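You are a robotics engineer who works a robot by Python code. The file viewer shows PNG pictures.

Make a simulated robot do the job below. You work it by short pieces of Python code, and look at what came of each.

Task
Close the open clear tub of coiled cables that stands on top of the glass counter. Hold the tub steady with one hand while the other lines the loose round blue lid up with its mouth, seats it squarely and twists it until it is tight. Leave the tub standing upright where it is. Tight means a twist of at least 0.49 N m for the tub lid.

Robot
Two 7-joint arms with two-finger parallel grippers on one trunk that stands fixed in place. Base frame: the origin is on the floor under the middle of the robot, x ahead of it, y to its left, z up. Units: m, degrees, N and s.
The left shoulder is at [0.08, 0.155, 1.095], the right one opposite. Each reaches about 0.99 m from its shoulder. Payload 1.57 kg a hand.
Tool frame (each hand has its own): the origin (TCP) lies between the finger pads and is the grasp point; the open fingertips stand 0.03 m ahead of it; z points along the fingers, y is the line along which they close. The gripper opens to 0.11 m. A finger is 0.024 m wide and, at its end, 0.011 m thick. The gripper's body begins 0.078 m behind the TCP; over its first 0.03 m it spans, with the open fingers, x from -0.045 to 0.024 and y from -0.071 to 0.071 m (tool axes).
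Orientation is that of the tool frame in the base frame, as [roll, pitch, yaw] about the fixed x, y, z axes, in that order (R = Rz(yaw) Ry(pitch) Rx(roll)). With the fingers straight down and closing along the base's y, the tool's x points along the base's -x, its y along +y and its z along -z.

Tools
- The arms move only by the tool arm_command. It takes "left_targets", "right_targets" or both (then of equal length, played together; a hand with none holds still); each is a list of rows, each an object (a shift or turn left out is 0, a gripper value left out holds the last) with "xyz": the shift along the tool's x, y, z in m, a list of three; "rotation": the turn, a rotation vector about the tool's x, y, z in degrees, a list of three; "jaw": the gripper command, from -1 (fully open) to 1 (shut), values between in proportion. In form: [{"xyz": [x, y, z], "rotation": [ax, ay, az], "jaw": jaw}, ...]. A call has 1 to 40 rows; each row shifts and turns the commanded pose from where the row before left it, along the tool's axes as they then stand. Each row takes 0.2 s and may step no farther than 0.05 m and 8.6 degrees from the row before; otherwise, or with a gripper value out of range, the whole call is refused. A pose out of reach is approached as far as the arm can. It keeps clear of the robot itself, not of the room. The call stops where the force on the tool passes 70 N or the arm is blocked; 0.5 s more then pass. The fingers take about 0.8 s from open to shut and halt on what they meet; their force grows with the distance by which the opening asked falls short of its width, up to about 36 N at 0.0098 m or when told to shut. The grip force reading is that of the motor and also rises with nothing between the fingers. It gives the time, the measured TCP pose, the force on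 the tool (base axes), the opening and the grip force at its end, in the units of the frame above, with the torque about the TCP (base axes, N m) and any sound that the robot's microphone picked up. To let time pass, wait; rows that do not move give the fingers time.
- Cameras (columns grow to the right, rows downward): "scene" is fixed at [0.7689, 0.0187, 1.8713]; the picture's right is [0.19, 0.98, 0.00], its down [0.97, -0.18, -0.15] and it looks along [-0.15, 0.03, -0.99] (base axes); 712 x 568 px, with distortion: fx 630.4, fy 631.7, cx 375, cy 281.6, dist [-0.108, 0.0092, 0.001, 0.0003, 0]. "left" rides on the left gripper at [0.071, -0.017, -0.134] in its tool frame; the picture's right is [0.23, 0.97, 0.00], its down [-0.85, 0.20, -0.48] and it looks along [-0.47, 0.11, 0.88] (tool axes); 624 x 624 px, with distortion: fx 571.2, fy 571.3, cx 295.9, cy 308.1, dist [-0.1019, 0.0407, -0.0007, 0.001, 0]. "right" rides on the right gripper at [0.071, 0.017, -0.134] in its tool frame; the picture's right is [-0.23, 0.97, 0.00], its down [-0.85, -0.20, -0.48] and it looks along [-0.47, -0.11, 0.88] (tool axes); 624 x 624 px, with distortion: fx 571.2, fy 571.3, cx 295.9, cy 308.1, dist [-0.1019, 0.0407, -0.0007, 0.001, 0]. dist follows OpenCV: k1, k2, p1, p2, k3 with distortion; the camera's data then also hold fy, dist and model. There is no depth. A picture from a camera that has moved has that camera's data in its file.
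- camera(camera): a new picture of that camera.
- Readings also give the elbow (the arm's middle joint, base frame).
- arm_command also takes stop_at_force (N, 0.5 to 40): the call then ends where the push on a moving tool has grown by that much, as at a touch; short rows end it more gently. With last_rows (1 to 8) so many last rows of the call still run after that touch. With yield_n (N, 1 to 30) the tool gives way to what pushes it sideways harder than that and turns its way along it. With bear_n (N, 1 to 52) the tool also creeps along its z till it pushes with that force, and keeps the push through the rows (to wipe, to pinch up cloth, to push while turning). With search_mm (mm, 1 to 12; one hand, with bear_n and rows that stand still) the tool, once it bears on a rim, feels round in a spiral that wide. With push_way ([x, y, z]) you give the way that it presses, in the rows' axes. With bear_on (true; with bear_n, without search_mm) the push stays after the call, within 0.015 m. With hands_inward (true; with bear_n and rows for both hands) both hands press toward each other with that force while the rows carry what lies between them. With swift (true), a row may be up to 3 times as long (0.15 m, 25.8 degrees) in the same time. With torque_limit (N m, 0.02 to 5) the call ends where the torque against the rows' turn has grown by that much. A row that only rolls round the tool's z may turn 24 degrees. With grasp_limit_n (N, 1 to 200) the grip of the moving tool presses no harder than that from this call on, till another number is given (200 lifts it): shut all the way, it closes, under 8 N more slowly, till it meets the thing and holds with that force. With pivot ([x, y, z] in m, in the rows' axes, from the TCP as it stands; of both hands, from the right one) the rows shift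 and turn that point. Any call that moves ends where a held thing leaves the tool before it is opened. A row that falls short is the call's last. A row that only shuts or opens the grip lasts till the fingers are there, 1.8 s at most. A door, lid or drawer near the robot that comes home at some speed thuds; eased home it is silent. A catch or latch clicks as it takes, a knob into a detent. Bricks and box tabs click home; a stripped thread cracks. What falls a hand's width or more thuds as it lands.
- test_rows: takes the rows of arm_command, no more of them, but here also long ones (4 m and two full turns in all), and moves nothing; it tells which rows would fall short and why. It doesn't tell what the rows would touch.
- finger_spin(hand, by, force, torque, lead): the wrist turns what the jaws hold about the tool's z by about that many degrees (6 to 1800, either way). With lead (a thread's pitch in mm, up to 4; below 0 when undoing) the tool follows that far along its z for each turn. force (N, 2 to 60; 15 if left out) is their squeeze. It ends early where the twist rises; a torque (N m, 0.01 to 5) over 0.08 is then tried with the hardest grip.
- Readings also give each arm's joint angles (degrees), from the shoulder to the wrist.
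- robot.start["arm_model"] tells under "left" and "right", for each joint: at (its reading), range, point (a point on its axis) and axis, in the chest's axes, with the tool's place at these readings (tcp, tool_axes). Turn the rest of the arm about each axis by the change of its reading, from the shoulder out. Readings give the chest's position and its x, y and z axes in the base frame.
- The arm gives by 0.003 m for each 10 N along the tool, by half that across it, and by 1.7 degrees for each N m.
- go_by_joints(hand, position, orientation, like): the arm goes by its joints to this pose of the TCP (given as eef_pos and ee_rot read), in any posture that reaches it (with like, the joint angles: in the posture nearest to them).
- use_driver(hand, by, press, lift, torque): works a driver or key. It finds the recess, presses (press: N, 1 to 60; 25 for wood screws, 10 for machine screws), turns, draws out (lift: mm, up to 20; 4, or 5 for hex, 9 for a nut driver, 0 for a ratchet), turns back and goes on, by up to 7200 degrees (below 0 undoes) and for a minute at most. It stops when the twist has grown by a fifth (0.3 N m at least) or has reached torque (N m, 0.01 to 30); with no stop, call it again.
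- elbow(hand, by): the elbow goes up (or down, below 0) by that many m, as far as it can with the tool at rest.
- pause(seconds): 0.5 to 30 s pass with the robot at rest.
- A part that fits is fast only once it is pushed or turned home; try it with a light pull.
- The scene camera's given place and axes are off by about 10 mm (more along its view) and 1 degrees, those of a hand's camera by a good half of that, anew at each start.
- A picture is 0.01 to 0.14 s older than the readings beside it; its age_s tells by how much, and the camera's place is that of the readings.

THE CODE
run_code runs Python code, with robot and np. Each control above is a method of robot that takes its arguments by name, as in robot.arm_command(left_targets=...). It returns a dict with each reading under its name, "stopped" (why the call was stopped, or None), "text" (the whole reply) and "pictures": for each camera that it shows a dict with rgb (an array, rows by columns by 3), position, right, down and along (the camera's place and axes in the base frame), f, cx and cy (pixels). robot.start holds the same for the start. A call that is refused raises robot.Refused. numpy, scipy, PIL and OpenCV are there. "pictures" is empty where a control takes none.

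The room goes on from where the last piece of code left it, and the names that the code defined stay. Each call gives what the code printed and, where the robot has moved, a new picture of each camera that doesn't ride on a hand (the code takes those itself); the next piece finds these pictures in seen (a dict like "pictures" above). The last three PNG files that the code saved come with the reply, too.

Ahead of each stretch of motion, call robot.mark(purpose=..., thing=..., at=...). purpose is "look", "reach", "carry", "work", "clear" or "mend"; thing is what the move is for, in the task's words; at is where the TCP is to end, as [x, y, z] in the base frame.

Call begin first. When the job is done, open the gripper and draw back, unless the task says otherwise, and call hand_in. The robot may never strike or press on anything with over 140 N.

Request:
begin()

```text
The code runs in /workdir/runs/start0.
time_s: 0.0
left_eef_pos: [0.476, 0.1898, 1.2713]
left_ee_rot: [180.0, 0.0, -180.0]
left_ft_force: [0.2, -0.8, -0.5]
left_ft_torque: [-0.03, 0.0, -0.04]
left_gripper_width: 0.1099
left_grasp_force: 0.1
left_joint angles: [-5.4, 1.0, -0.7, 90.7, -9.1, 88.9, 4.9]
left_elbow: [0.122, 0.2148, 1.4822]
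right_eef_pos: [0.4842, -0.1682, 1.1946]
right_ee_rot: [180.0, -0.2, -180.0]
right_ft_force: [-0.1, 0.1, 0.8]
right_ft_torque: [0.0, -0.01, 0.02]
right_gripper_width: 0.1098
right_grasp_force: 0.1
right_joint angles: [-6.4, 2.7, -0.6, 101.7, -9.4, 76.7, 8.1]
right_elbow: [0.135, -0.2122, 1.4807]
chest position: [0.0826, 0.0001, 1.0947]
chest axes: [[1.0, 0.0, -0.0024], [0.0, 1.0, 0.0], [0.0024, 0.0, 1.0]]
at 0 s; pictures: scene
```

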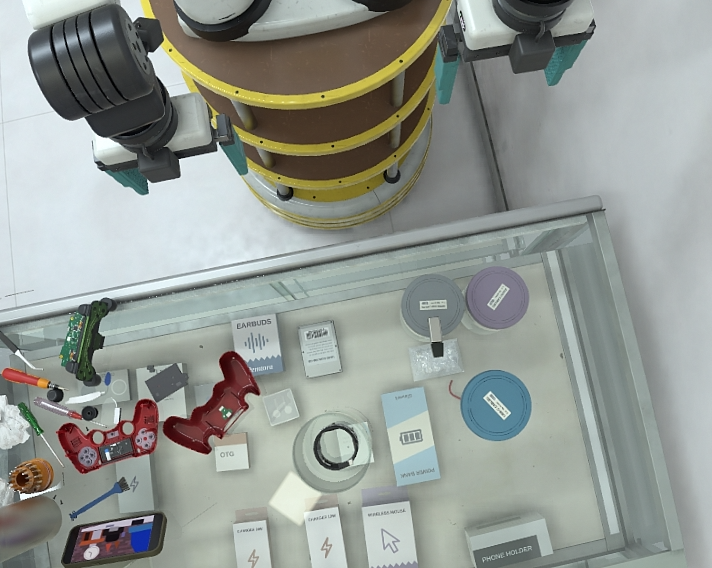

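```python
from PIL import Image
import cv2, json
print(robot.start.keys())
print(robot.start['arm_model'])
sc=robot.start['pictures']['scene']
print({k:v for k,v in sc.items() if k!='rgb'})
im=Image.fromarray(sc['rgb']).crop((260,330,580,560)).resize((1280,920),Image.LANCZOS); im.save('a.png')
L=robot.camera(camera='left'); Rr=robot.camera(camera='right')
print(L['text'])
pl0=L['pictures']['left']; pr0=Rr['pictures']['right']
print({k:v for k,v in pl0.items() if k!='rgb'})
Image.fromarray(pl0['rgb']).save('l.png');Image.fromarray(pr0['rgb']).save('r.png')
```

```text
dict_keys(['stopped', 'text', 'time_s', 'left_eef_pos', 'left_ee_rot', 'left_ft_force', 'left_ft_torque', 'left_gripper_width', 'left_grasp_force', 'left_joint angles', 'left_elbow', 'right_eef_pos', 'right_ee_rot', 'right_ft_force', 'right_ft_torque', 'right_gripper_width', 'right_grasp_force', 'right_joint angles', 'right_elbow', 'chest position', 'chest axes', 'pictures', 'arm_model'])
{'left': {'at': [-5.39, 1.03, -0.69, 90.73, -9.13, 88.93, 4.91], 'range': [[-129.0, 129.0], [-84.0, 118.0], [-147.0, 147.0], [2.0, 147.0], [-164.0, 164.0], [-115.0, 115.0], [-172.0, 172.0]], 'point': [[-0.0023, 0.1311, -0.1478], [-0.0027, 0.155, 0.0003], [-0.0009, 0.1735, 0.1165], [0.0418, 0.2135, 0.3875], [0.1537, 0.21, 0.4239], [0.3893, 0.1898, 0.4204], [0.3896, 0.1898, 0.3504]], 'axis': [[-0.0024, 0.1593, 0.9872], [0.0943, 0.9829, -0.1583], [-0.0154, -0.1576, -0.9874], [0.0823, 0.984, -0.1583], [-0.9962, 0.0857, 0.0148], [0.0857, 0.9963, 0.0004], [-0.0038, 0.0, 1.0]], 'slides': [False, False, False, False, False, False, False], 'tcp': [0.3903, 0.1898, 0.1774], 'tool_axes': [[-1.0, 0.0001, -0.0038], [0.0001, 1.0, 0.0], [0.0038, 0.0, -1.0]]}, 'right': {'at': [-6.41, 2.65, -0.58, 101.71, -9.36, 76.67, 8.06], 'range': [[-129.0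, 129.0], [-84.0, 118.0], [-147.0, 147.0], [2.0, 147.0], [-164.0, 164.0], [-115.0, 115.0], [-172.0, 172.0]], 'point': [[-0.0023, -0.1311, -0.1478], [-0.0027, -0.155, 0.0003], [0.0024, -0.1732, 0.1165], [0.0527, -0.2113, 0.3864], [0.1694, -0.2011, 0.3982], [0.3975, -0.1688, 0.3446], [0.3978, -0.1688, 0.2746]], 'axis': [[0.0024, 0.1593, -0.9872], [-0.112, 0.9811, 0.1581], [0.0435, -0.1541, 0.9871], [-0.102, 0.9822, 0.1578], [0.9643, 0.1365, -0.2267], [-0.1403, 0.9901, -0.0005], [0.0039, 0.0, -1.0]], 'slides': [False, False, False, False, False, False, False], 'tcp': [0.3984, -0.1688, 0.1016], 'tool_axes': [[-1.0, -0.0001, -0.0039], [-0.0001, 1.0, 0.0], [0.0039, 0.0, -1.0]]}}
{'position': array([0.7689, 0.0187, 1.8713]), 'right': array([0.1856, 0.9826, 0.    ]), 'down': array([ 0.9713, -0.1835, -0.1511]), 'along': array([-0.1485,  0.028 , -0.9885]), 'f': 630.4, 'cx': 375.0, 'cy': 281.6, 'fy': 631.7, 'dist': array([-0.108 ,  0.0092,  0.001 ,  0.0003,  0.    ]), 'model': 'radial', 'age_s': 0.047}
taken
{'position': array([0.4057, 0.1723, 1.4033]), 'right': array([-2.281e-01,  9.737e-01, -5.000e-04]), 'down': array([0.8552, 0.2005, 0.4779]), 'along': array([ 0.4654,  0.1086, -0.8784]), 'f': 571.2, 'cx': 295.9, 'cy': 308.1, 'fy': 571.3, 'dist': array([-0.1019,  0.0407, -0.0007,  0.001 ,  0.    ]), 'model': 'radial', 'age_s': 0.031}
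at 0 s; pictures: a.png, l.png, r.png
```

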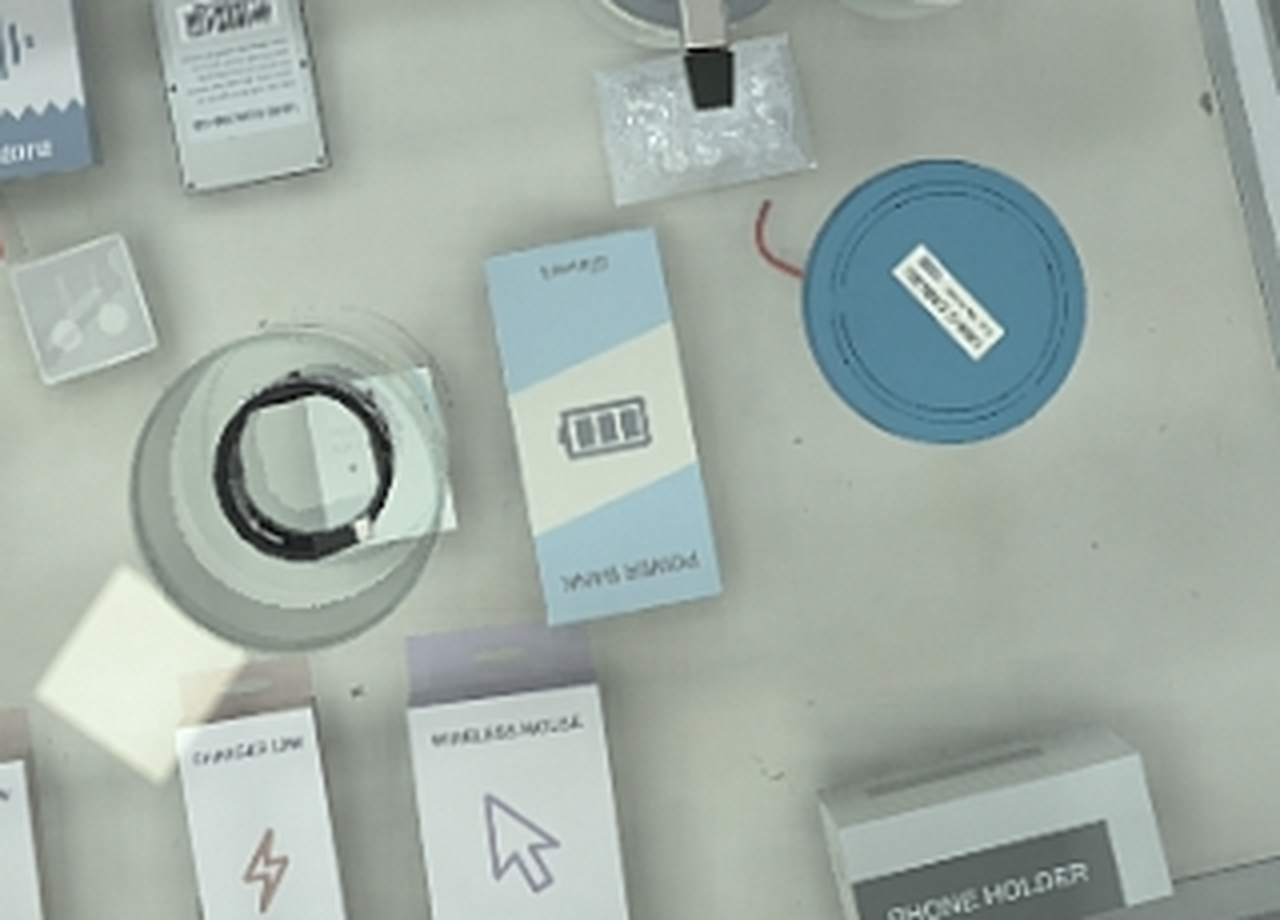

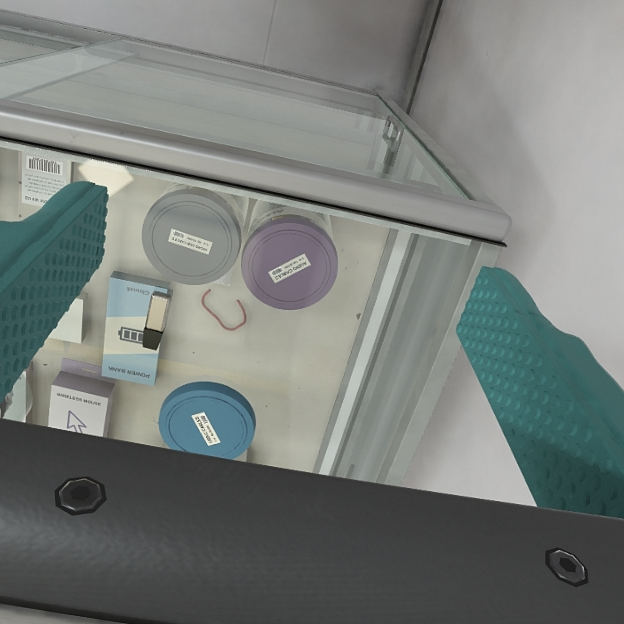

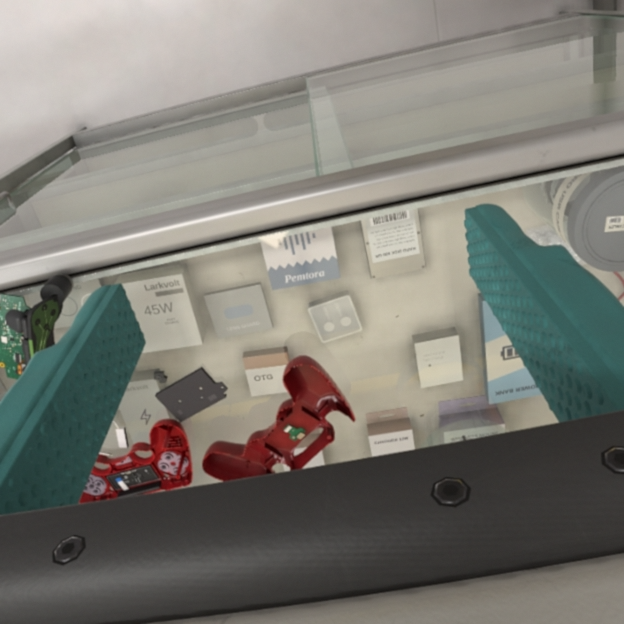

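```python
from scipy.spatial.transform import Rotation as Rot
from scipy.optimize import least_squares
def K(p): return np.array([[p['f'],0,p['cx']],[0,p.get('fy',p['f']),p['cy']],[0,0,1]])
def Rc(p):
    M=np.array([p['right'],p['down'],p['along']]).T
    u,s,vt=np.linalg.svd(M); return u@vt
def ray(p,uv):
    uv=np.array(uv,float).reshape(-1,1,2)
    n=cv2.undistortPointsIter(uv,K(p),np.array(p['dist']),None,None,(cv2.TERM_CRITERIA_COUNT|cv2.TERM_CRITERIA_EPS,50,1e-10)).reshape(-1,2)
    d=np.c_[n,np.ones(len(n))]@Rc(p).T
    return d/np.linalg.norm(d,axis=1,keepdims=True)
def onz(p,uv,z):
    d=ray(p,uv); o=np.array(p['position']); return o+d*((z-o[2])/d[:,2])[:,None]
def proj(p,X):
    X=np.array(X,float).reshape(-1,3); c=(X-np.array(p['position']))@Rc(p)
    return cv2.projectPoints(c,np.zeros(3),np.zeros(3),K(p),np.array(p['dist']))[0].reshape(-1,2)
def tri(obs):
    A=np.zeros((3,3));b=np.zeros(3)
    for p,uv in obs:
        d=ray(p,uv)[0];M=np.eye(3)-np.outer(d,d);A+=M;b+=M@np.array(p['position'])
    X=np.linalg.solve(A,b)
    return X,[np.round(proj(p,X)[0]-uv,1) for p,uv in obs]
def crop(p,box,s,name):
    im=Image.fromarray(p['rgb'] if isinstance(p,dict) else p).crop(box); im.resize((im.width*s,im.height*s),Image.BICUBIC).save(name)
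crop(pl0,(130,170,350,480),4,'l.png')
crop(sc,(390,255,550,455),6,'a.png')
crop(sc,(280,395,390,505),10,'b.png')
```

```text
at 0 s; pictures: l.png, a.png, b.png
```

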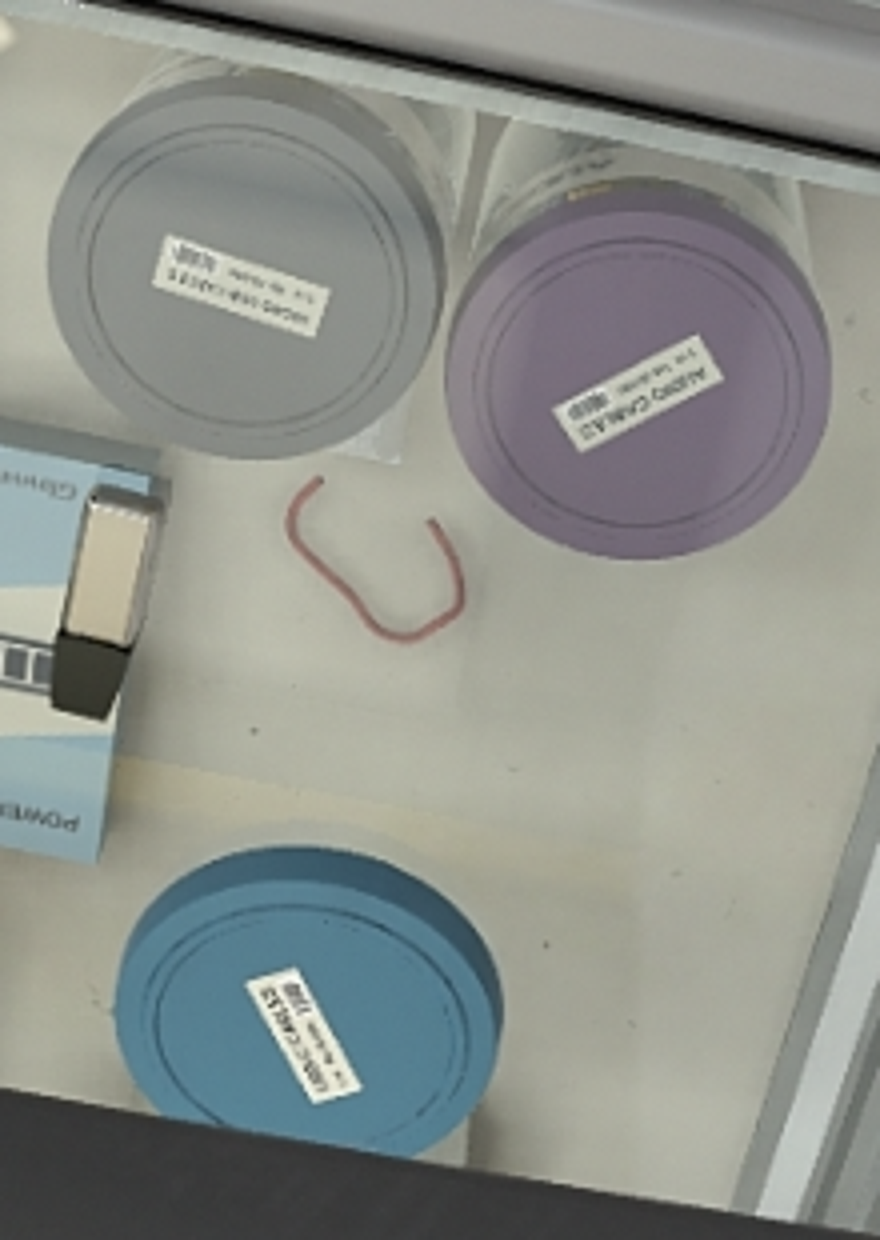

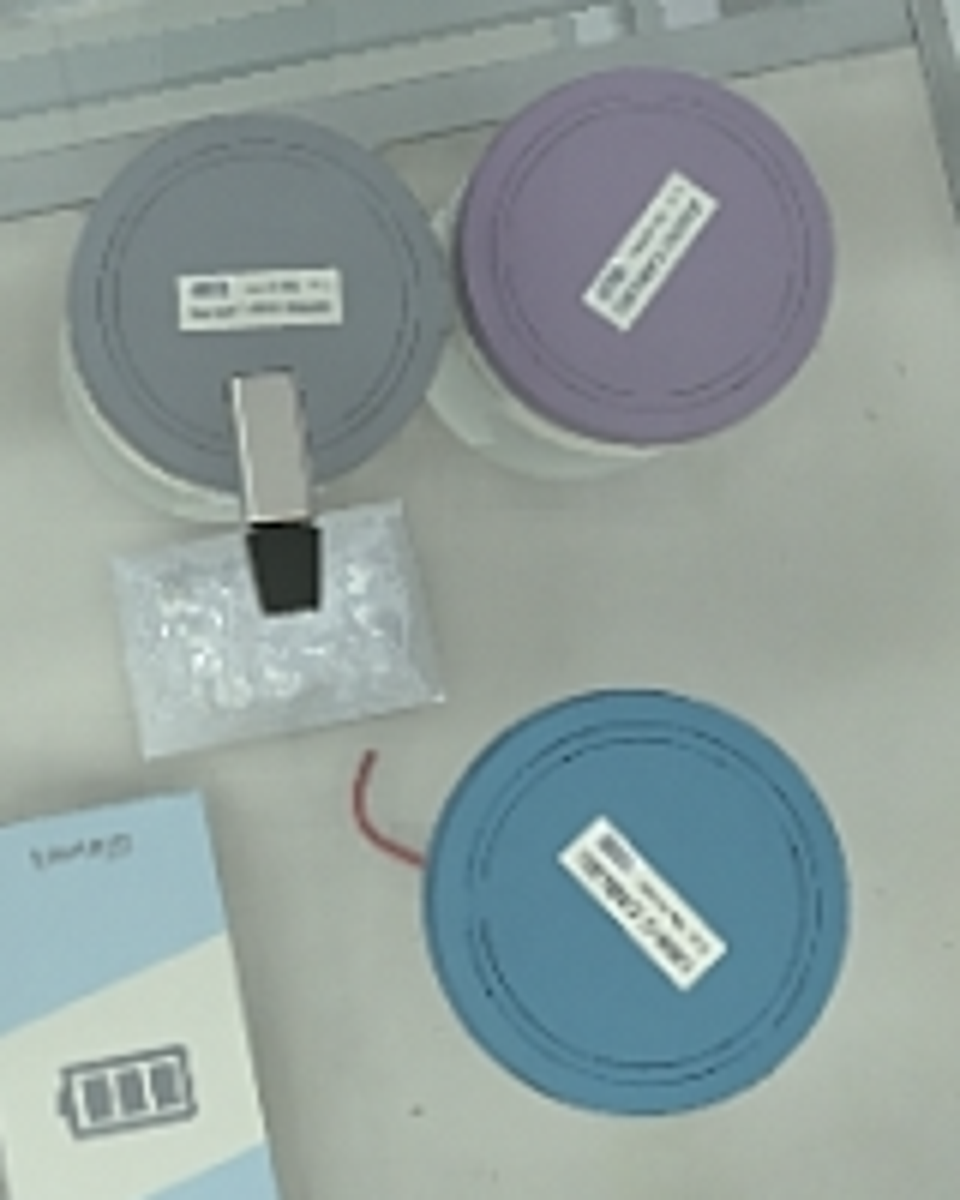

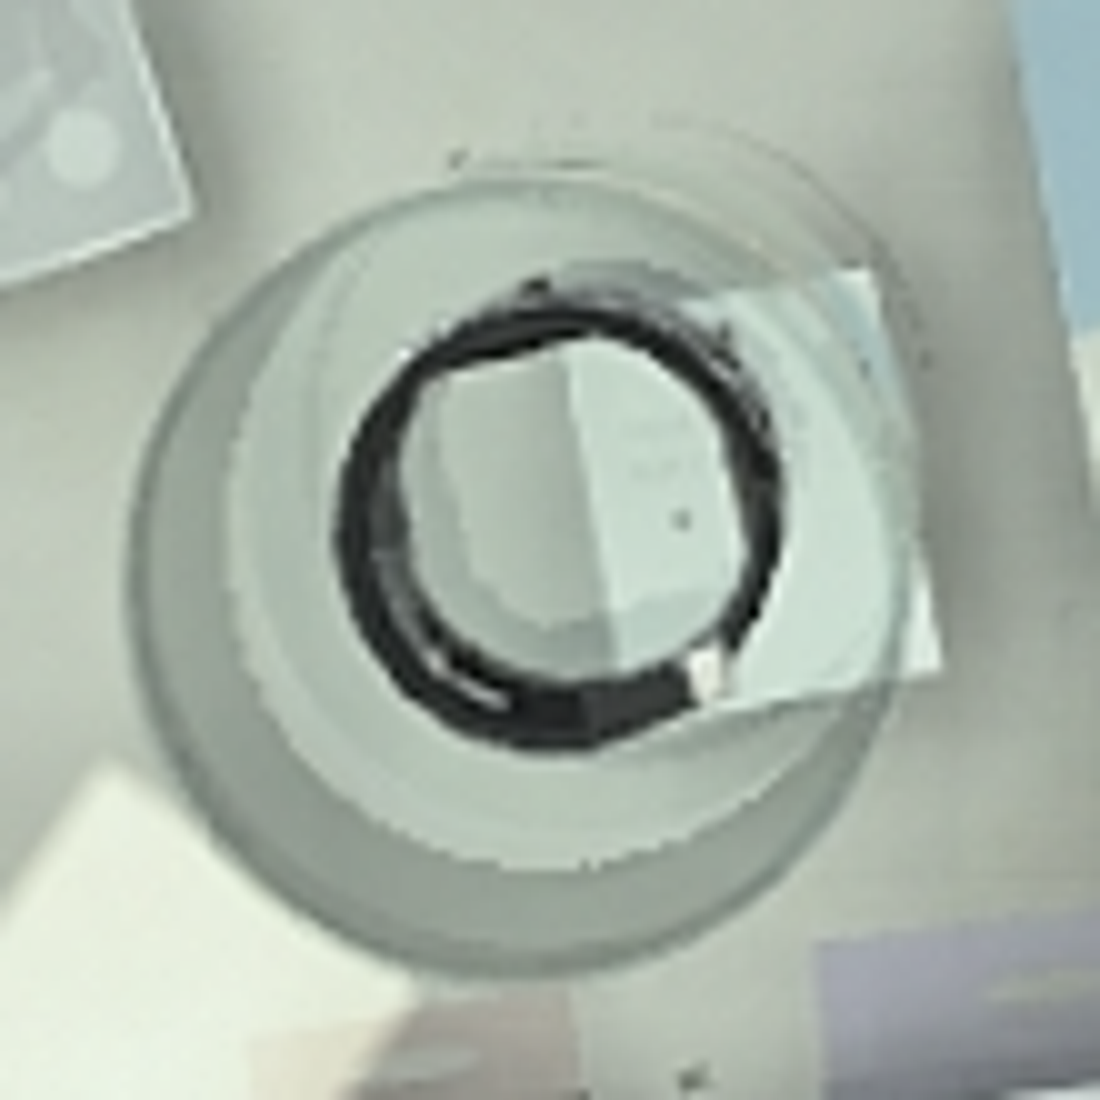

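```python
def cp(x0,y0,s,pts): return np.array(pts,float)/s+np.array([x0,y0])-0.5
S=cp(390,255,6,[(557,857),(602,816),(728,951),(686,992),(178,275),(340,268),(343,325),(180,331),(676,169),(720,203),(625,333),(582,297),(265,613),(318,610),(372,752)])
Lp=cp(130,170,4,[(246,980),(295,967),(362,1088),(313,1104),(165,236),(330,288),(317,338),(152,283),(701,336),(724,378),(579,453),(552,409),(52,705),(105,718),(321,480)])
for a,b in zip(S,Lp):
    X,e=tri([(sc,a),(pl0,b)]);print(np.round(X,4),e)
crop(pr0,(130,190,480,500),3,'r.png')
crop(sc,(110,290,390,500),4,'a.png')
```

```text
[0.8249 0.1614 0.9135] [array([-7.2, -0.5]), array([8.6, 4.6])]
[0.8172 0.1742 0.9136] [array([-7.4, -0.4]), array([8.9, 4.7])]
[0.8565 0.1989 0.9127] [array([-7.2, -0.1]), array([8.4, 4.3])]
[0.8641 0.1861 0.9146] [array([-7.2, -0.2]), array([8.3, 4.3])]
[0.6517 0.1026 0.8292] [array([-7.7, -1.8]), array([10.3,  7.1])]
[0.6584 0.148  0.8232] [array([-7.6, -1.2]), array([10. ,  6.4])]
[0.6744 0.1463 0.8216] [array([-7.3, -1.1]), array([9.5, 6. ])]
[0.6669 0.1004 0.8266] [array([-7.7, -1.7]), array([10.1,  6.8])]
[0.6502 0.2495 0.8167] [array([-6.6, -0. ]), array([8.8, 4.7])]
[0.6619 0.2595 0.8151] [array([-6.9,  0.1]), array([9.1, 4.7])]
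[0.6927 0.2243 0.819 ] [array([-7. , -0.2]), array([8.9, 4.9])]
[0.6804 0.2141 0.8206] [array([-7.1, -0.4]), array([9.2, 5.2])]
[0.75   0.1008 0.9114] [array([-7.8, -1.3]), array([10.,  6.])]
[0.7519 0.1143 0.9094] [array([-7.7, -1.2]), array([9.9, 5.8])]
[0.7953 0.1473 0.6746] [array([-6.7, -0.9]), array([7.6, 4.6])]
at 0 s; pictures: r.png, a.png
```

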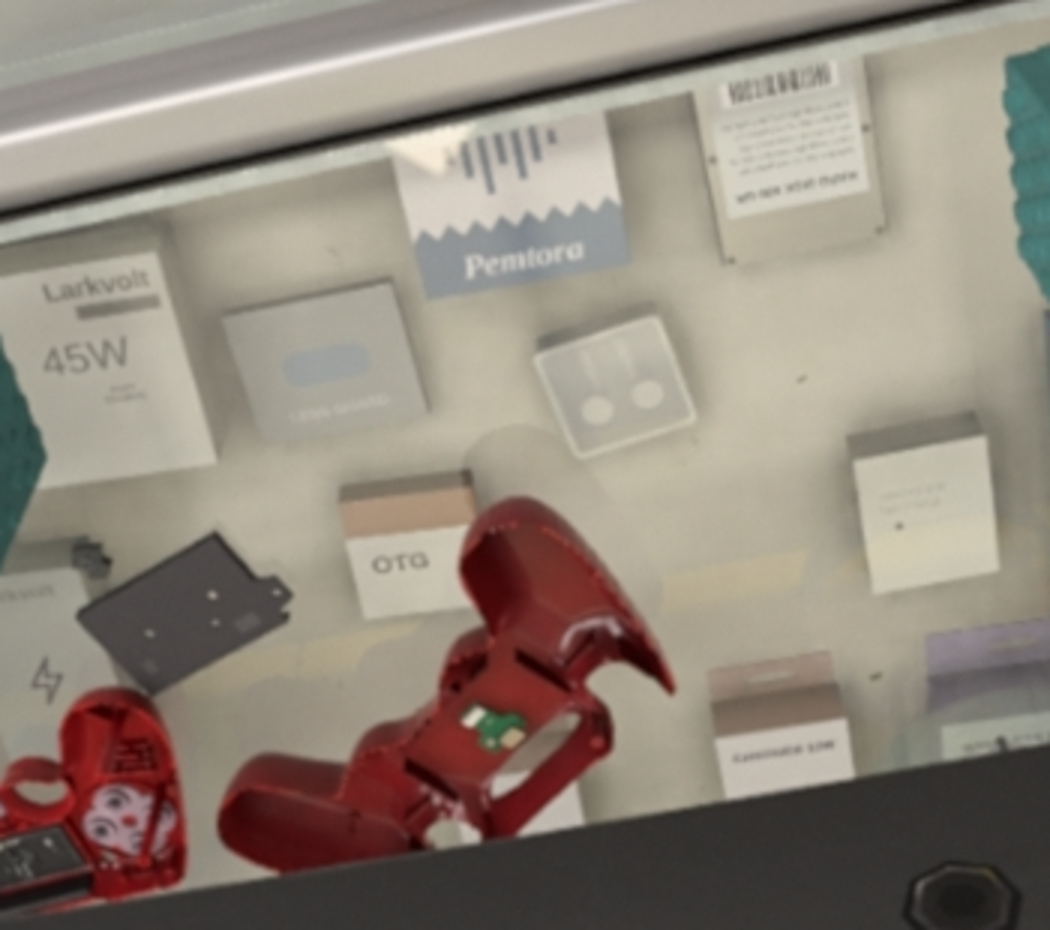

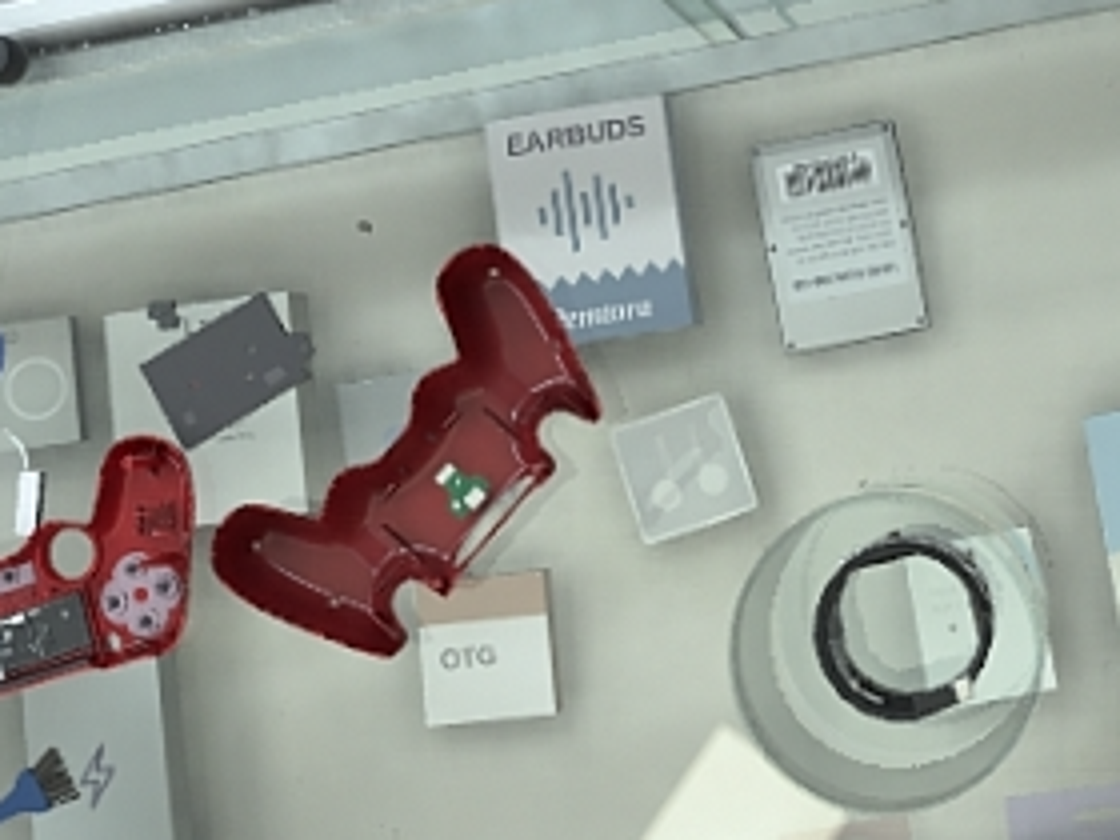

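```python
crop(sc,(85,100,265,210),6,'a.png')
crop(sc,(420,10,600,120),6,'b.png')
a=Image.fromarray(pl0['rgb']).crop((0,160,140,400)).resize((560,960),Image.BICUBIC)
b=Image.fromarray(pl0['rgb']).crop((440,250,580,490)).resize((560,960),Image.BICUBIC)
c=Image.new('RGB',(1120,960));c.paste(a,(0,0));c.paste(b,(560,0));c.save('l.png')
def pose(r,h): return np.array(r[h+'_eef_pos']),Rot.from_euler('xyz',r[h+'_ee_rot'],degrees=True).as_matrix()
for h,p in (('left',pl0),('right',pr0)):
    t,R=pose(robot.start,h)
    P=np.array([[x,y,0.03] for y in (-0.055,0.055) for x in (-0.012,0,0.012)])
    print(h,np.round(proj(p,t+P@R.T),1).tolist(),np.round(proj(sc,t+P@R.T),1).tolist())
    print(R.T@(p['position']-t), R.T@Rc(p))
print(L.keys())
```

```text
left [[119.3, 261.5], [122.7, 226.1], [126.5, 188.5], [452.1, 330.6], [465.2, 299.5], [478.9, 266.5]] [[432.9, 95.5], [430.6, 85.3], [428.3, 75.3], [531.8, 79.2], [529.2, 69.2], [526.6, 59.3]]
[ 0.0703 -0.0175 -0.132 ] [[ 2.28056439e-01 -8.55210148e-01 -4.65409351e-01]
 [ 9.73647801e-01  2.00545117e-01  1.08589204e-01]
 [ 4.68983295e-04 -4.77909258e-01  8.78409085e-01]]
right [[145.0, 328.9], [132.2, 298.0], [118.7, 265.2], [476.5, 260.2], [473.3, 225.0], [469.7, 187.6]] [[131.7, 185.5], [130.6, 175.9], [129.5, 166.5], [222.2, 167.8], [220.8, 158.3], [219.4, 148.8]]
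[ 0.07136382  0.016      -0.1327517 ] [[-0.22727007 -0.85335855 -0.46917748]
 [ 0.97383059 -0.19990477 -0.10812988]
 [-0.00151726 -0.48147406  0.87645903]]
dict_keys(['stopped', 'text', 'taken', 'pictures'])
at 0 s; pictures: a.png, b.png, l.png
```

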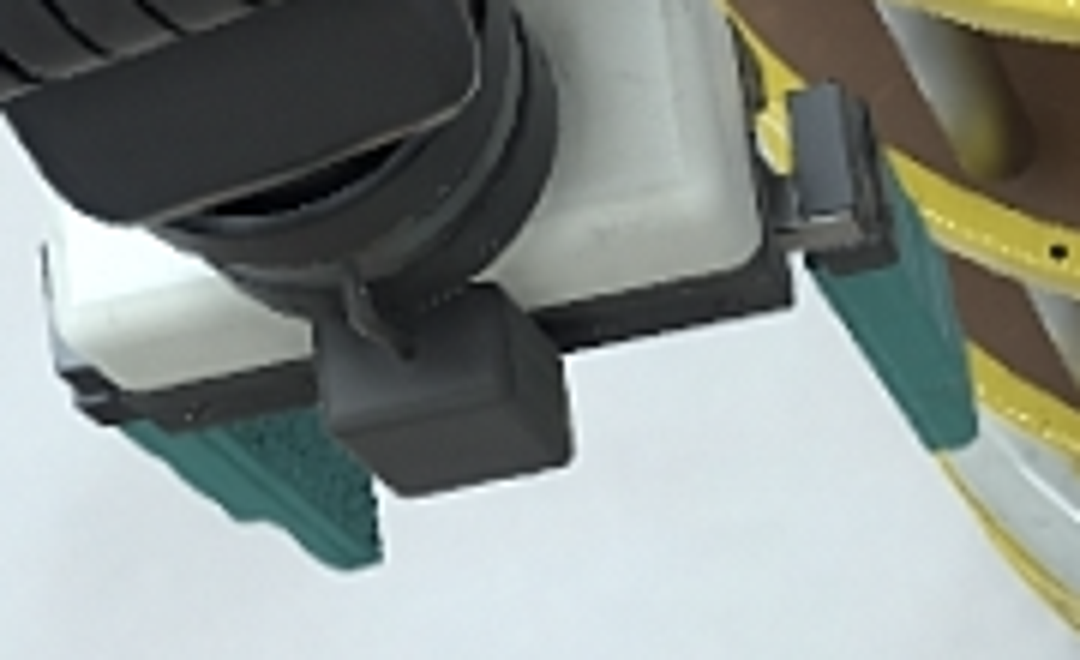

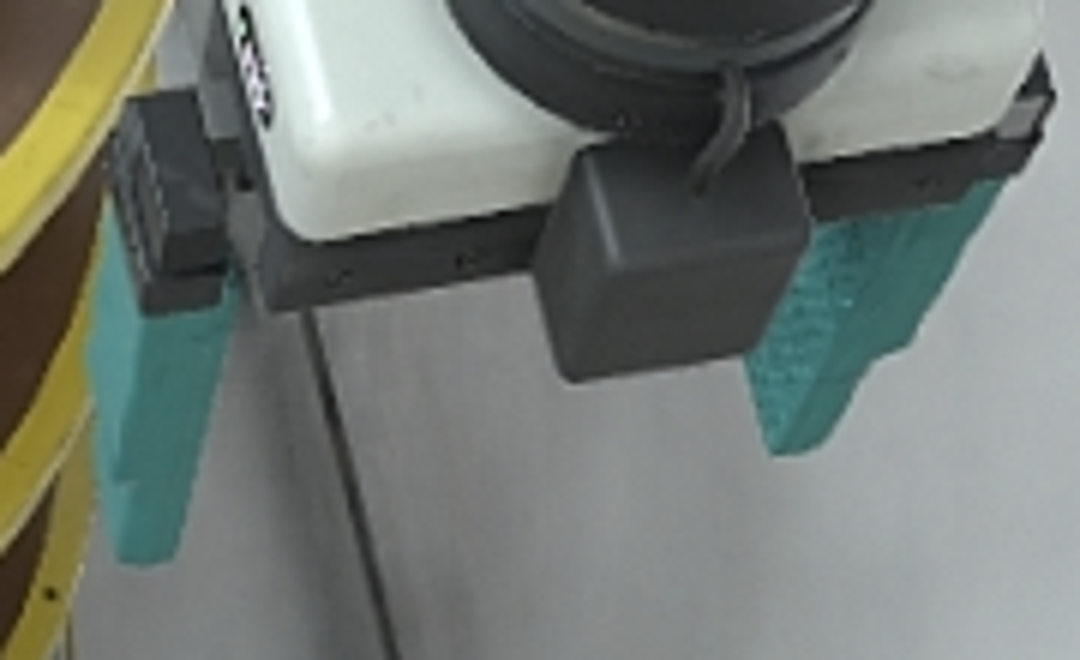

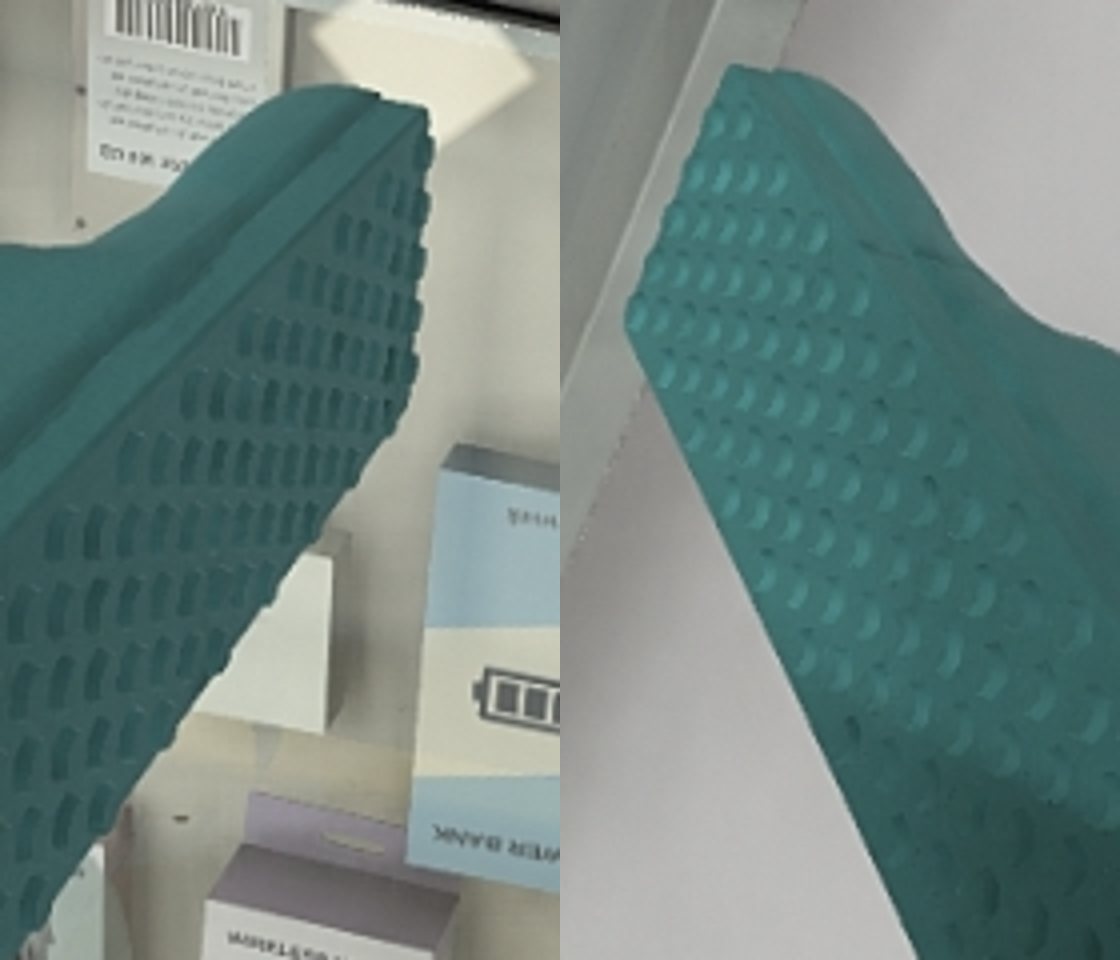

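```python
a=Image.fromarray(pr0['rgb']).crop((60,260,200,440)).resize((560,720),Image.BICUBIC)
b=Image.fromarray(pr0['rgb']).crop((440,180,580,360)).resize((560,720),Image.BICUBIC)
c=Image.new('RGB',(1120,720));c.paste(a,(0,0));c.paste(b,(560,0));c.save('r.png')
def corr(p,d):
    # d: 3 shift (cam axes), 3 rotvec (cam axes)
    q=dict(p);R=Rc(p);q['position']=np.array(p['position'])+R@d[:3];R2=R@Rot.from_rotvec(d[3:6]).as_matrix()
    q['right'],q['down'],q['along']=R2.T;return q
views={'s0':(sc,'scene'),'l0':(pl0,'left'),'r0':(pr0,'right')}
tracks=[[('s0',a),('l0',b)] for a,b in zip(S,Lp)]
S2=cp(110,290,4,[(264,292),(140,367),(188,449),(692,324),(791,345),(921,321),(666,496),(713,478),(426,726),(952,628),(1056,688),(598,421),(446,474),(474,497)])
R2=cp(130,190,3,[(216,532),(78,614),(152,693),(631,263),(731,260),(880,230),(597,410),(647,394),(364,617),(899,526),(999,570),(673,692),(472,717),(512,738)])
tracks+=[[('s0',a),('r0',b)] for a,b in zip(S2,R2)]
PL0=pose(robot.start,'left');PR0=pose(robot.start,'right')
# fingertip obs: view, hand pose, sx, sy, uv
tips=[('l0',PL0,1,-1,(106.5,186.2)),('l0',PL0,-1,-1,(102.5,259.5)),('l0',PL0,1,1,(481.5,265.8)),('l0',PL0,-1,1,(455.5,331.5)),
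('r0',PR0,1,-1,(121,284)),('r0',PR0,-1,-1,(146,345)),('r0',PR0,1,1,(466,208)),('r0',PR0,-1,1,(469,275)),
('s0',PR0,-1,-1,(148.3,192.8)),('s0',PR0,-1,1,(239.5,174.5)),('s0',PL0,-1,-1,(448.7,102.8)),('s0',PL0,-1,1,(547.8,85.3))]
CI={'scene':0,'left':1,'right':2}
sig=np.array([[.007,.007,.012,.012,.012,.012],[.004,.004,.007,.007,.007,.007],[.004,.004,.007,.007,.007,.007]])
def ba(views,tracks,tips,verbose=True):
    X0=np.array([tri([(views[v][0],uv) for v,uv in t])[0] for t in tracks])
    byv={v:([i for i,t in enumerate(tracks) for w,uv in t if w==v],np.array([uv for t in tracks for w,uv in t if w==v])) for v in views}
    def f(x):
        D=x[:18].reshape(3,6);g=x[18:21];X=x[21:].reshape(-1,3)
        V={v:corr(p,D[CI[c]]) for v,(p,c) in views.items()}
        r=[(D/sig).ravel(),g/np.array([.001,.001,.001])]
        for v,(idx,uv) in byv.items():
            if len(idx): r.append((proj(V[v],X[idx])-uv).ravel()/0.7)
        for v,(t,R),sx,sy,uv in tips:
            r.append((proj(V[v],t+R@np.array([sx*(.012+g[0]),sy*(.055+g[1]),.03+g[2]]))[0]-uv)/1.5)
        return np.concatenate(r)
    s=least_squares(f,np.r_[np.zeros(21),X0.ravel()],loss='soft_l1',f_scale=2,x_scale=0.01)
    C=np.linalg.inv(s.jac.T@s.jac);sd=np.sqrt(np.diag(C))
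    D=s.x[:18].reshape(3,6)
    if verbose:
        print('cost',s.cost,'n',len(s.fun),'max',np.abs(s.fun).max());print(np.round(D*[1e3,1e3,1e3,57.3,57.3,57.3],2),s.x[18:21]*1e3)
        print(np.round(sd[:18].reshape(3,6)*[1e3,1e3,1e3,57.3,57.3,57.3],2))
    return D,s.x[21:].reshape(-1,3),sd[21:].reshape(-1,3),s
D,X,sdX,s=ba(views,tracks,tips)
np.set_printoptions(suppress=True,precision=4,linewidth=150)
print(np.c_[X,sdX])
```

```text
cost 9.758352314030683 n 161 max 1.8926094139417176
[[-1.325e+01 -1.360e+00 -3.180e+00  4.700e-01 -4.500e-01  1.800e-01]
 [ 2.300e+00 -2.800e-01  8.440e+00  1.000e-02 -6.000e-02  3.300e-01]
 [ 1.000e+00 -4.950e+00 -5.000e+00  5.000e-02 -1.300e-01  1.200e-01]] [-0.39920016  0.45945797 -0.15553672]
[[3.59 4.75 3.1  0.37 0.25 0.18]
 [0.93 1.1  1.94 0.34 0.27 0.19]
 [1.   1.21 2.07 0.34 0.28 0.2 ]]
[[ 0.8156  0.1531  0.9149  0.0029  0.0018  0.0059]
 [ 0.8077  0.1657  0.9156  0.0029  0.0018  0.0059]
 [ 0.8466  0.1899  0.9146  0.0032  0.002   0.0061]
 [ 0.8544  0.1773  0.9159  0.0032  0.002   0.0061]
 [ 0.6438  0.0951  0.8326  0.0024  0.0017  0.0072]
 [ 0.65    0.1398  0.8299  0.0024  0.0018  0.0074]
 [ 0.6658  0.1383  0.828   0.0025  0.0018  0.0074]
 [ 0.659   0.0929  0.8298  0.0024  0.0017  0.0072]
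 [ 0.6409  0.2387  0.8315  0.0025  0.0024  0.0077]
 [ 0.6523  0.2482  0.8299  0.0026  0.0025  0.0077]
 [ 0.683   0.2144  0.8301  0.0027  0.0023  0.0075]
 [ 0.671   0.2044  0.8314  0.0026  0.0022  0.0075]
 [ 0.7418  0.0933  0.9118  0.0024  0.0015  0.0057]
 [ 0.7436  0.1067  0.9104  0.0025  0.0016  0.0057]
 [ 0.7848  0.1384  0.6822  0.004   0.0025  0.0112]
 [ 0.6758 -0.3026  0.8968  0.0022  0.0024  0.0048]
 [ 0.6958 -0.3554  0.8968  0.0024  0.0029  0.0049]
 [ 0.7304 -0.3417  0.8983  0.0025  0.0028  0.0049]
 [ 0.7091 -0.1669  0.7034  0.0033  0.0025  0.0088]
 [ 0.7266 -0.1262  0.6841  0.0035  0.0024  0.0092]
 [ 0.7268 -0.0638  0.6849  0.0035  0.0022  0.0091]
 [ 0.7846 -0.1955  0.6842  0.0039  0.0029  0.0092]
 [ 0.7804 -0.1725  0.6863  0.0038  0.0027  0.0091]
 [ 0.8685 -0.3241  0.6858  0.0045  0.0041  0.0094]
 [ 0.8672 -0.075   0.6968  0.0044  0.0024  0.009 ]
 [ 0.9025 -0.0331  0.6967  0.0047  0.0024  0.0092]
 [ 0.7489 -0.1762  0.9214  0.0024  0.0017  0.0045]
 [ 0.7578 -0.2415  0.9049  0.0025  0.0021  0.0048]
 [ 0.7683 -0.231   0.9062  0.0026  0.0021  0.0048]]
at 0 s; pictures: r.png
```

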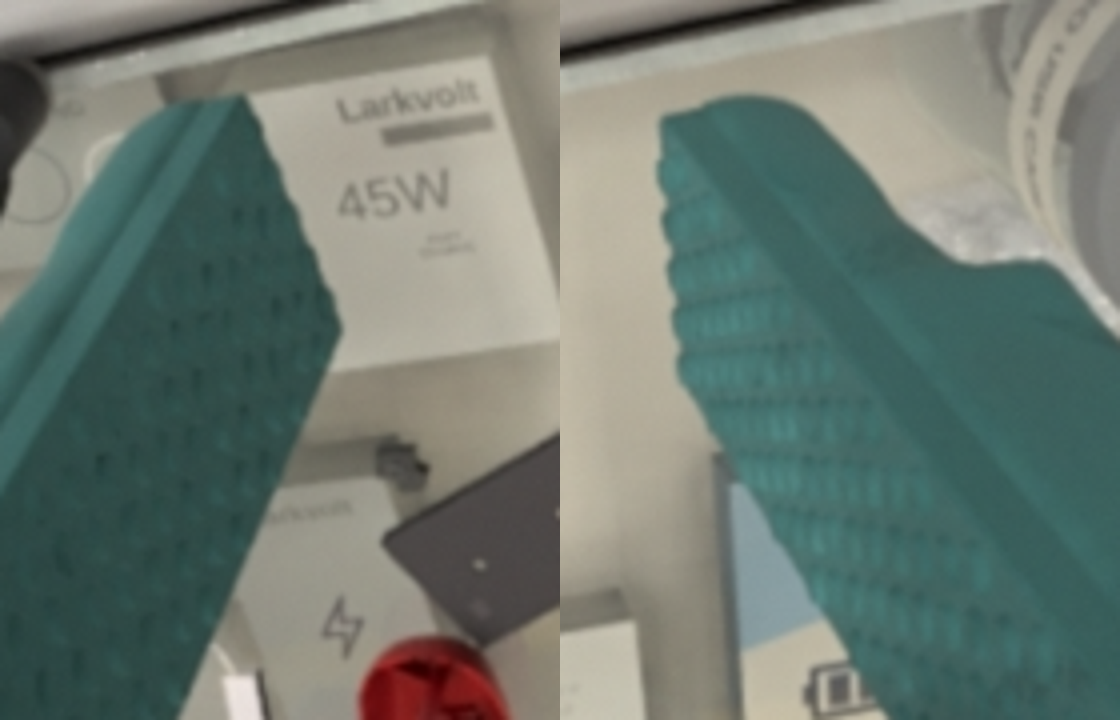

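```python
from scipy.ndimage import map_coordinates, gaussian_filter1d
scC=corr(sc,D[0]);plC=corr(pl0,D[1]);prC=corr(pr0,D[2])
def circ(c,r,n=180,a0=0,a1=360):
    a=np.radians(np.linspace(a0,a1,n,endpoint=(a1-a0<360)));return np.array(c)+r*np.c_[np.cos(a),np.sin(a),0*a]
def fitc(P):
    s=least_squares(lambda x:np.hypot(P[:,0]-x[0],P[:,1]-x[1])-x[2],[*P[:,:2].mean(0),.05],loss='soft_l1',f_scale=.0005);return s.x,np.std(s.fun)
def blue(p):
    im=p['rgb'].astype(float);return (im[...,2]-im[...,0])
def lid_edge(p,c,r,w=0.006,n=120):
    B=blue(p);out=[]
    for a in np.linspace(0,2*np.pi,n,endpoint=False):
        rr=np.linspace(r-w,r+w,61);P=np.array(c)+rr[:,None]*np.array([np.cos(a),np.sin(a),0]);uv=proj(p,P)
        v=map_coordinates(p['rgb'][...,0].astype(float),[uv[:,1],uv[:,0]],order=1);g=np.gradient(gaussian_filter1d(v,3));i=np.argmax(g);out.append(P[i])
    return np.array(out)
E=lid_edge(scC,[.831,.1715,.915],.053);print('lid',fitc(E))
rim=cp(280,395,10,[(127,590),(150,450),(250,272),(400,192),(520,180),(700,228),(850,375),(912,580),(880,735),(770,885),(650,957),(520,979),(400,962),(250,868),(165,745)])
bot=cp(280,395,10,[(228,540),(250,660),(330,780),(450,850),(560,868),(700,842),(800,770),(240,430),(300,300)])
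for z in (1.0,1.02,1.04,1.05): print(z,fitc(onz(scC,rim,z)))
print('bot',fitc(onz(scC,bot,.898)))
for n,uv in dict(tip=(260,393),lobe=(232,352),lobe2=(163,428),bott=(205,454),edge1=(300,258),edge2=(590,197),pad=(75,345)).items(): print(n,onz(scC,uv,.91))
def show(p,curves,box,s,name):
    im=np.array(Image.fromarray(p['rgb']).crop(box).resize(((box[2]-box[0])*s,(box[3]-box[1])*s),Image.BICUBIC))
    for P in curves:
        for u,v in (proj(p,P)-np.array(box[:2])+.5)*s:
            if abs(u)<1e4 and abs(v)<1e4: cv2.circle(im,(int(u),int(v)),1,(255,0,0),-1)
    Image.fromarray(im).save(name)
c,_=fitc(E)
show(plC,[circ([c[0],c[1],.915],c[2],90),circ([c[0],c[1],.897],c[2],90)],(145,370,270,470),8,'l.png')
```

```text
lid (array([0.8303, 0.1701, 0.0535]), np.float64(0.000366518264927238))
1.0 (array([ 0.8445, -0.0771,  0.0533]), np.float64(0.0005490834944780195))
1.02 (array([ 0.8427, -0.0752,  0.0521]), np.float64(0.0005359843477291935))
1.04 (array([ 0.8409, -0.0733,  0.0509]), np.float64(0.0005228999441664588))
1.05 (array([ 0.84  , -0.0723,  0.0503]), np.float64(0.0005163636464914985))
bot (array([ 0.8469, -0.0785,  0.0516]), np.float64(0.00038173960730379614))
tip [[ 0.7464 -0.1765  0.91  ]]
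lobe [[ 0.6772 -0.2091  0.91  ]]
lobe2 [[ 0.7718 -0.3327  0.91  ]]
bott [[ 0.8213 -0.2745  0.91  ]]
edge1 [[ 0.5525 -0.0811  0.91  ]]
edge2 [[0.5415 0.3915 0.91  ]]
pad [[ 0.621  -0.4551  0.91  ]]
at 0 s; pictures: l.png
```

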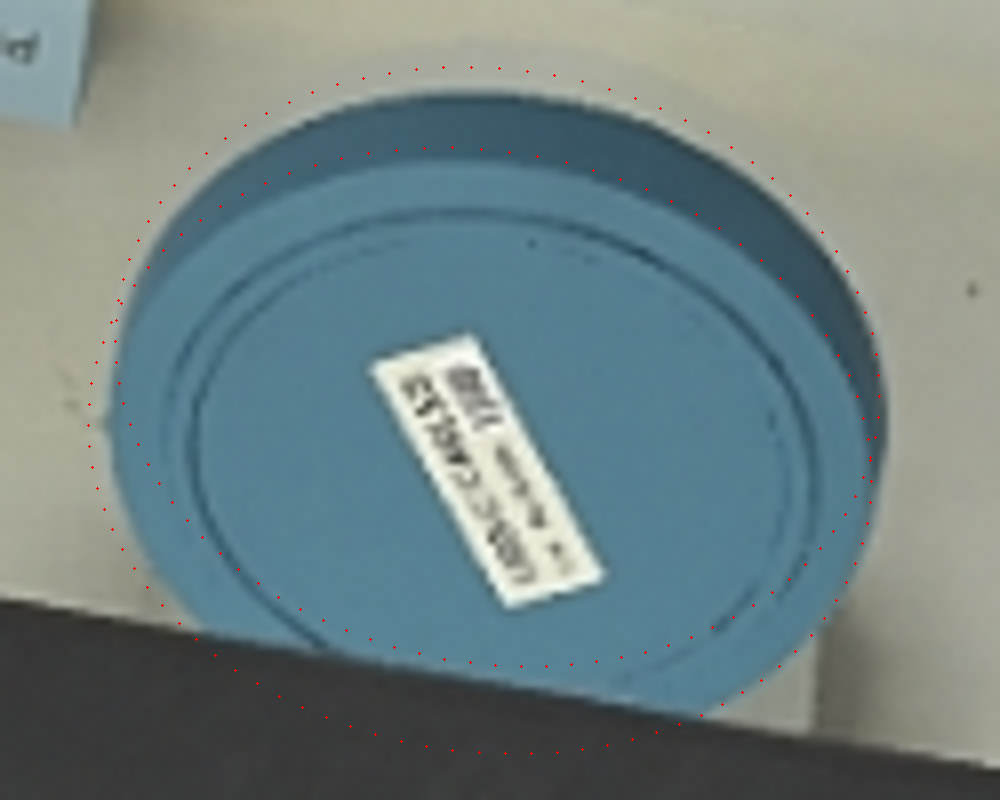

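```python
AM=robot.start['arm_model'];CP=np.array(robot.start['chest position']);CA=np.array(robot.start['chest axes']).T
def fk(h,q,allp=False):
    m=AM[h];R=np.eye(3);t=np.zeros(3);pts=[]
    for a0,p,ax,qi in zip(m['at'],m['point'],m['axis'],q):
        p=np.array(p);ax=np.array(ax)/np.linalg.norm(ax);pts.append(CP+CA@(R@p+t))
        Ri=Rot.from_rotvec(ax*np.radians(qi-a0)).as_matrix();t=t+R@(p-Ri@p);R=R@Ri
    T=CP+CA@(R@np.array(m['tcp'])+t);Rt=CA@R@np.array(m['tool_axes']).T
    return (T,Rt,np.array(pts)) if allp else (T,Rt)
def ik(h,T,R,q0):
    rg=np.array(AM[h]['range']);q0=np.clip(q0,rg[:,0]+1,rg[:,1]-1)
    def f(q):
        t,r=fk(h,q);return np.r_[(t-T)*1000,np.degrees(Rot.from_matrix(r@R.T).as_rotvec())*3,(q-q0)*0.01]
    s=least_squares(f,q0,bounds=(rg[:,0],rg[:,1]));return s.x,np.linalg.norm(s.fun[:6])
def Rz(a): return Rot.from_euler('z',a,degrees=True).as_matrix()
def oriL(th,ps):
    s,c=np.sin(np.radians(th)),np.cos(np.radians(th));return Rz(ps)@np.array([[-c,0,-s],[0,1,0],[s,0,-c]]).T
def oriR(th,ps): return oriL(th,ps)@np.diag([-1,-1,1])
print(fk('left',robot.start['left_joint angles'])[0],PL0[0])
qL=np.array(robot.start['left_joint angles']);qR=np.array(robot.start['right_joint angles'])
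for th in (25,30,35,40):
    print('tilt',th)
    for ps in (35,25,10,-15,-40,-55,-65,-75):
        R=oriL(th,ps);T=np.array([.843,-.075,1.04])-R[:,2]*.022
        q,e=ik('left',T,R,qL);w=T-.243*R[:,2]
        print(ps,np.round(q),round(e,1),round(np.linalg.norm(w-[.08,.155,1.095]),3))
for th,ps in ((70,50),(75,60),(80,60),(80,70),(85,60)):
    R=oriR(th,ps);T=np.array([.843,-.075,.96])-R[:,2]*.012
    q,e=ik('right',T,R,qR);print(th,ps,np.round(q),round(e,1),fk('right',q,True)[2][[3,5]].round(3).tolist())
```

```text
[0.4735 0.1898 1.2715] [0.476  0.1898 1.2713]
tilt 25
35 [-26.  74.  -7.  12. -23.  83.  58.] 7.0 0.756
25 [-27.  69. -11.  23. -17.  76.  49.] 0.0 0.741
10 [-25.  60.  -8.  39. -16.  63.  36.] 0.0 0.723
-15 [-19.  56.   1.  47. -13.  56.   8.] 0.0 0.71
-40 [-12.  58.  11.  41.  -8.  61. -23.] 0.0 0.72
-55 [-10.  64.  13.  29.  -5.  71. -41.] 0.0 0.736
-65 [-11.  72.  14.  12.  -3.  82. -52.] 3.7 0.75
-75 [-10.  72.  20.  12.  -7.  83. -61.] 13.2 0.767
tilt 30
35 [-29.  73. -14.  17. -21.  79.  61.] 0.1 0.743
25 [-30.  63. -14.  38. -20.  65.  54.] 0.0 0.725
10 [-28.  56. -10.  50. -19.  53.  40.] 0.0 0.703
-15 [-19.  51.   1.  57. -15.  45.  10.] 0.0 0.687
-40 [ -9.  54.  13.  52.  -8.  50. -23.] 0.0 0.699
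-55 [ -6.  59.  18.  42.  -4.  60. -42.] 0.0 0.719
-65 [ -7.  65.  18.  28.  -1.  71. -54.] 0.0 0.736
-75 [ -8.  73.  20.  12.  -1.  82. -63.] 7.1 0.756
tilt 35
35 [-33.  66. -18.  33. -24.  69.  66.] 0.0 0.731
25 [-33.  60. -17.  47. -24.  57.  59.] 0.0 0.71
10 [-31.  53. -14.  58. -22.  45.  45.] 0.0 0.684
-15 [-19.  48.  -1.  65. -16.  35.  12.] 0.0 0.665
-40 [ -6.  51.  17.  60.  -8.  41. -24.] 0.0 0.68
-55 [ -2.  56.  22.  50.  -3.  52. -44.] 0.0 0.703
-65 [ -2.  61.  23.  39.  -0.  63. -56.] 0.0 0.723
-75 [ -7.  73.  19.  12.   4.  82. -66.] 1.3 0.746
tilt 40
35 [-36.  64. -21.  41. -27.  63.  71.] 0.0 0.72
25 [-37.  58. -21.  54. -27.  51.  65.] 0.0 0.695
10 [-35.  52. -19.  65. -25.  37.  50.] 0.0 0.666
-15 [-21.  46.  -3.  72. -17.  26.  14.] 0.0 0.644
-40 [ -2.  49.  20.  67.  -9.  33. -25.] 0.0 0.661
-55 [  2.  55.  27.  57.  -3.  45. -47.] 0.0 0.688
-65 [  2.  59.  27.  46.   1.  56. -59.] 0.0 0.711
-75 [ -1.  67.  25.  28.   5.  72. -68.] 0.0 0.737
70 50 [20. 57. 16. 79. 81. 40. 47.] 0.0 [[0.412, -0.292, 1.258], [0.689, -0.259, 1.047]]
75 60 [23. 64. 20. 68. 67. 51. 54.] 0.0 [[0.424, -0.306, 1.213], [0.72, -0.288, 1.026]]
80 60 [25. 66. 22. 68. 70. 53. 49.] 0.0 [[0.425, -0.316, 1.196], [0.717, -0.292, 1.004]]
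80 70 [23. 73. 23. 51. 56. 65. 61.] 0.0 [[0.44, -0.304, 1.152], [0.757, -0.311, 1.004]]
85 60 [26. 69. 24. 67. 72. 56. 46.] 0.0 [[0.427, -0.324, 1.177], [0.716, -0.295, 0.982]]
at 0 s; pictures: none, as the robot has not moved
```

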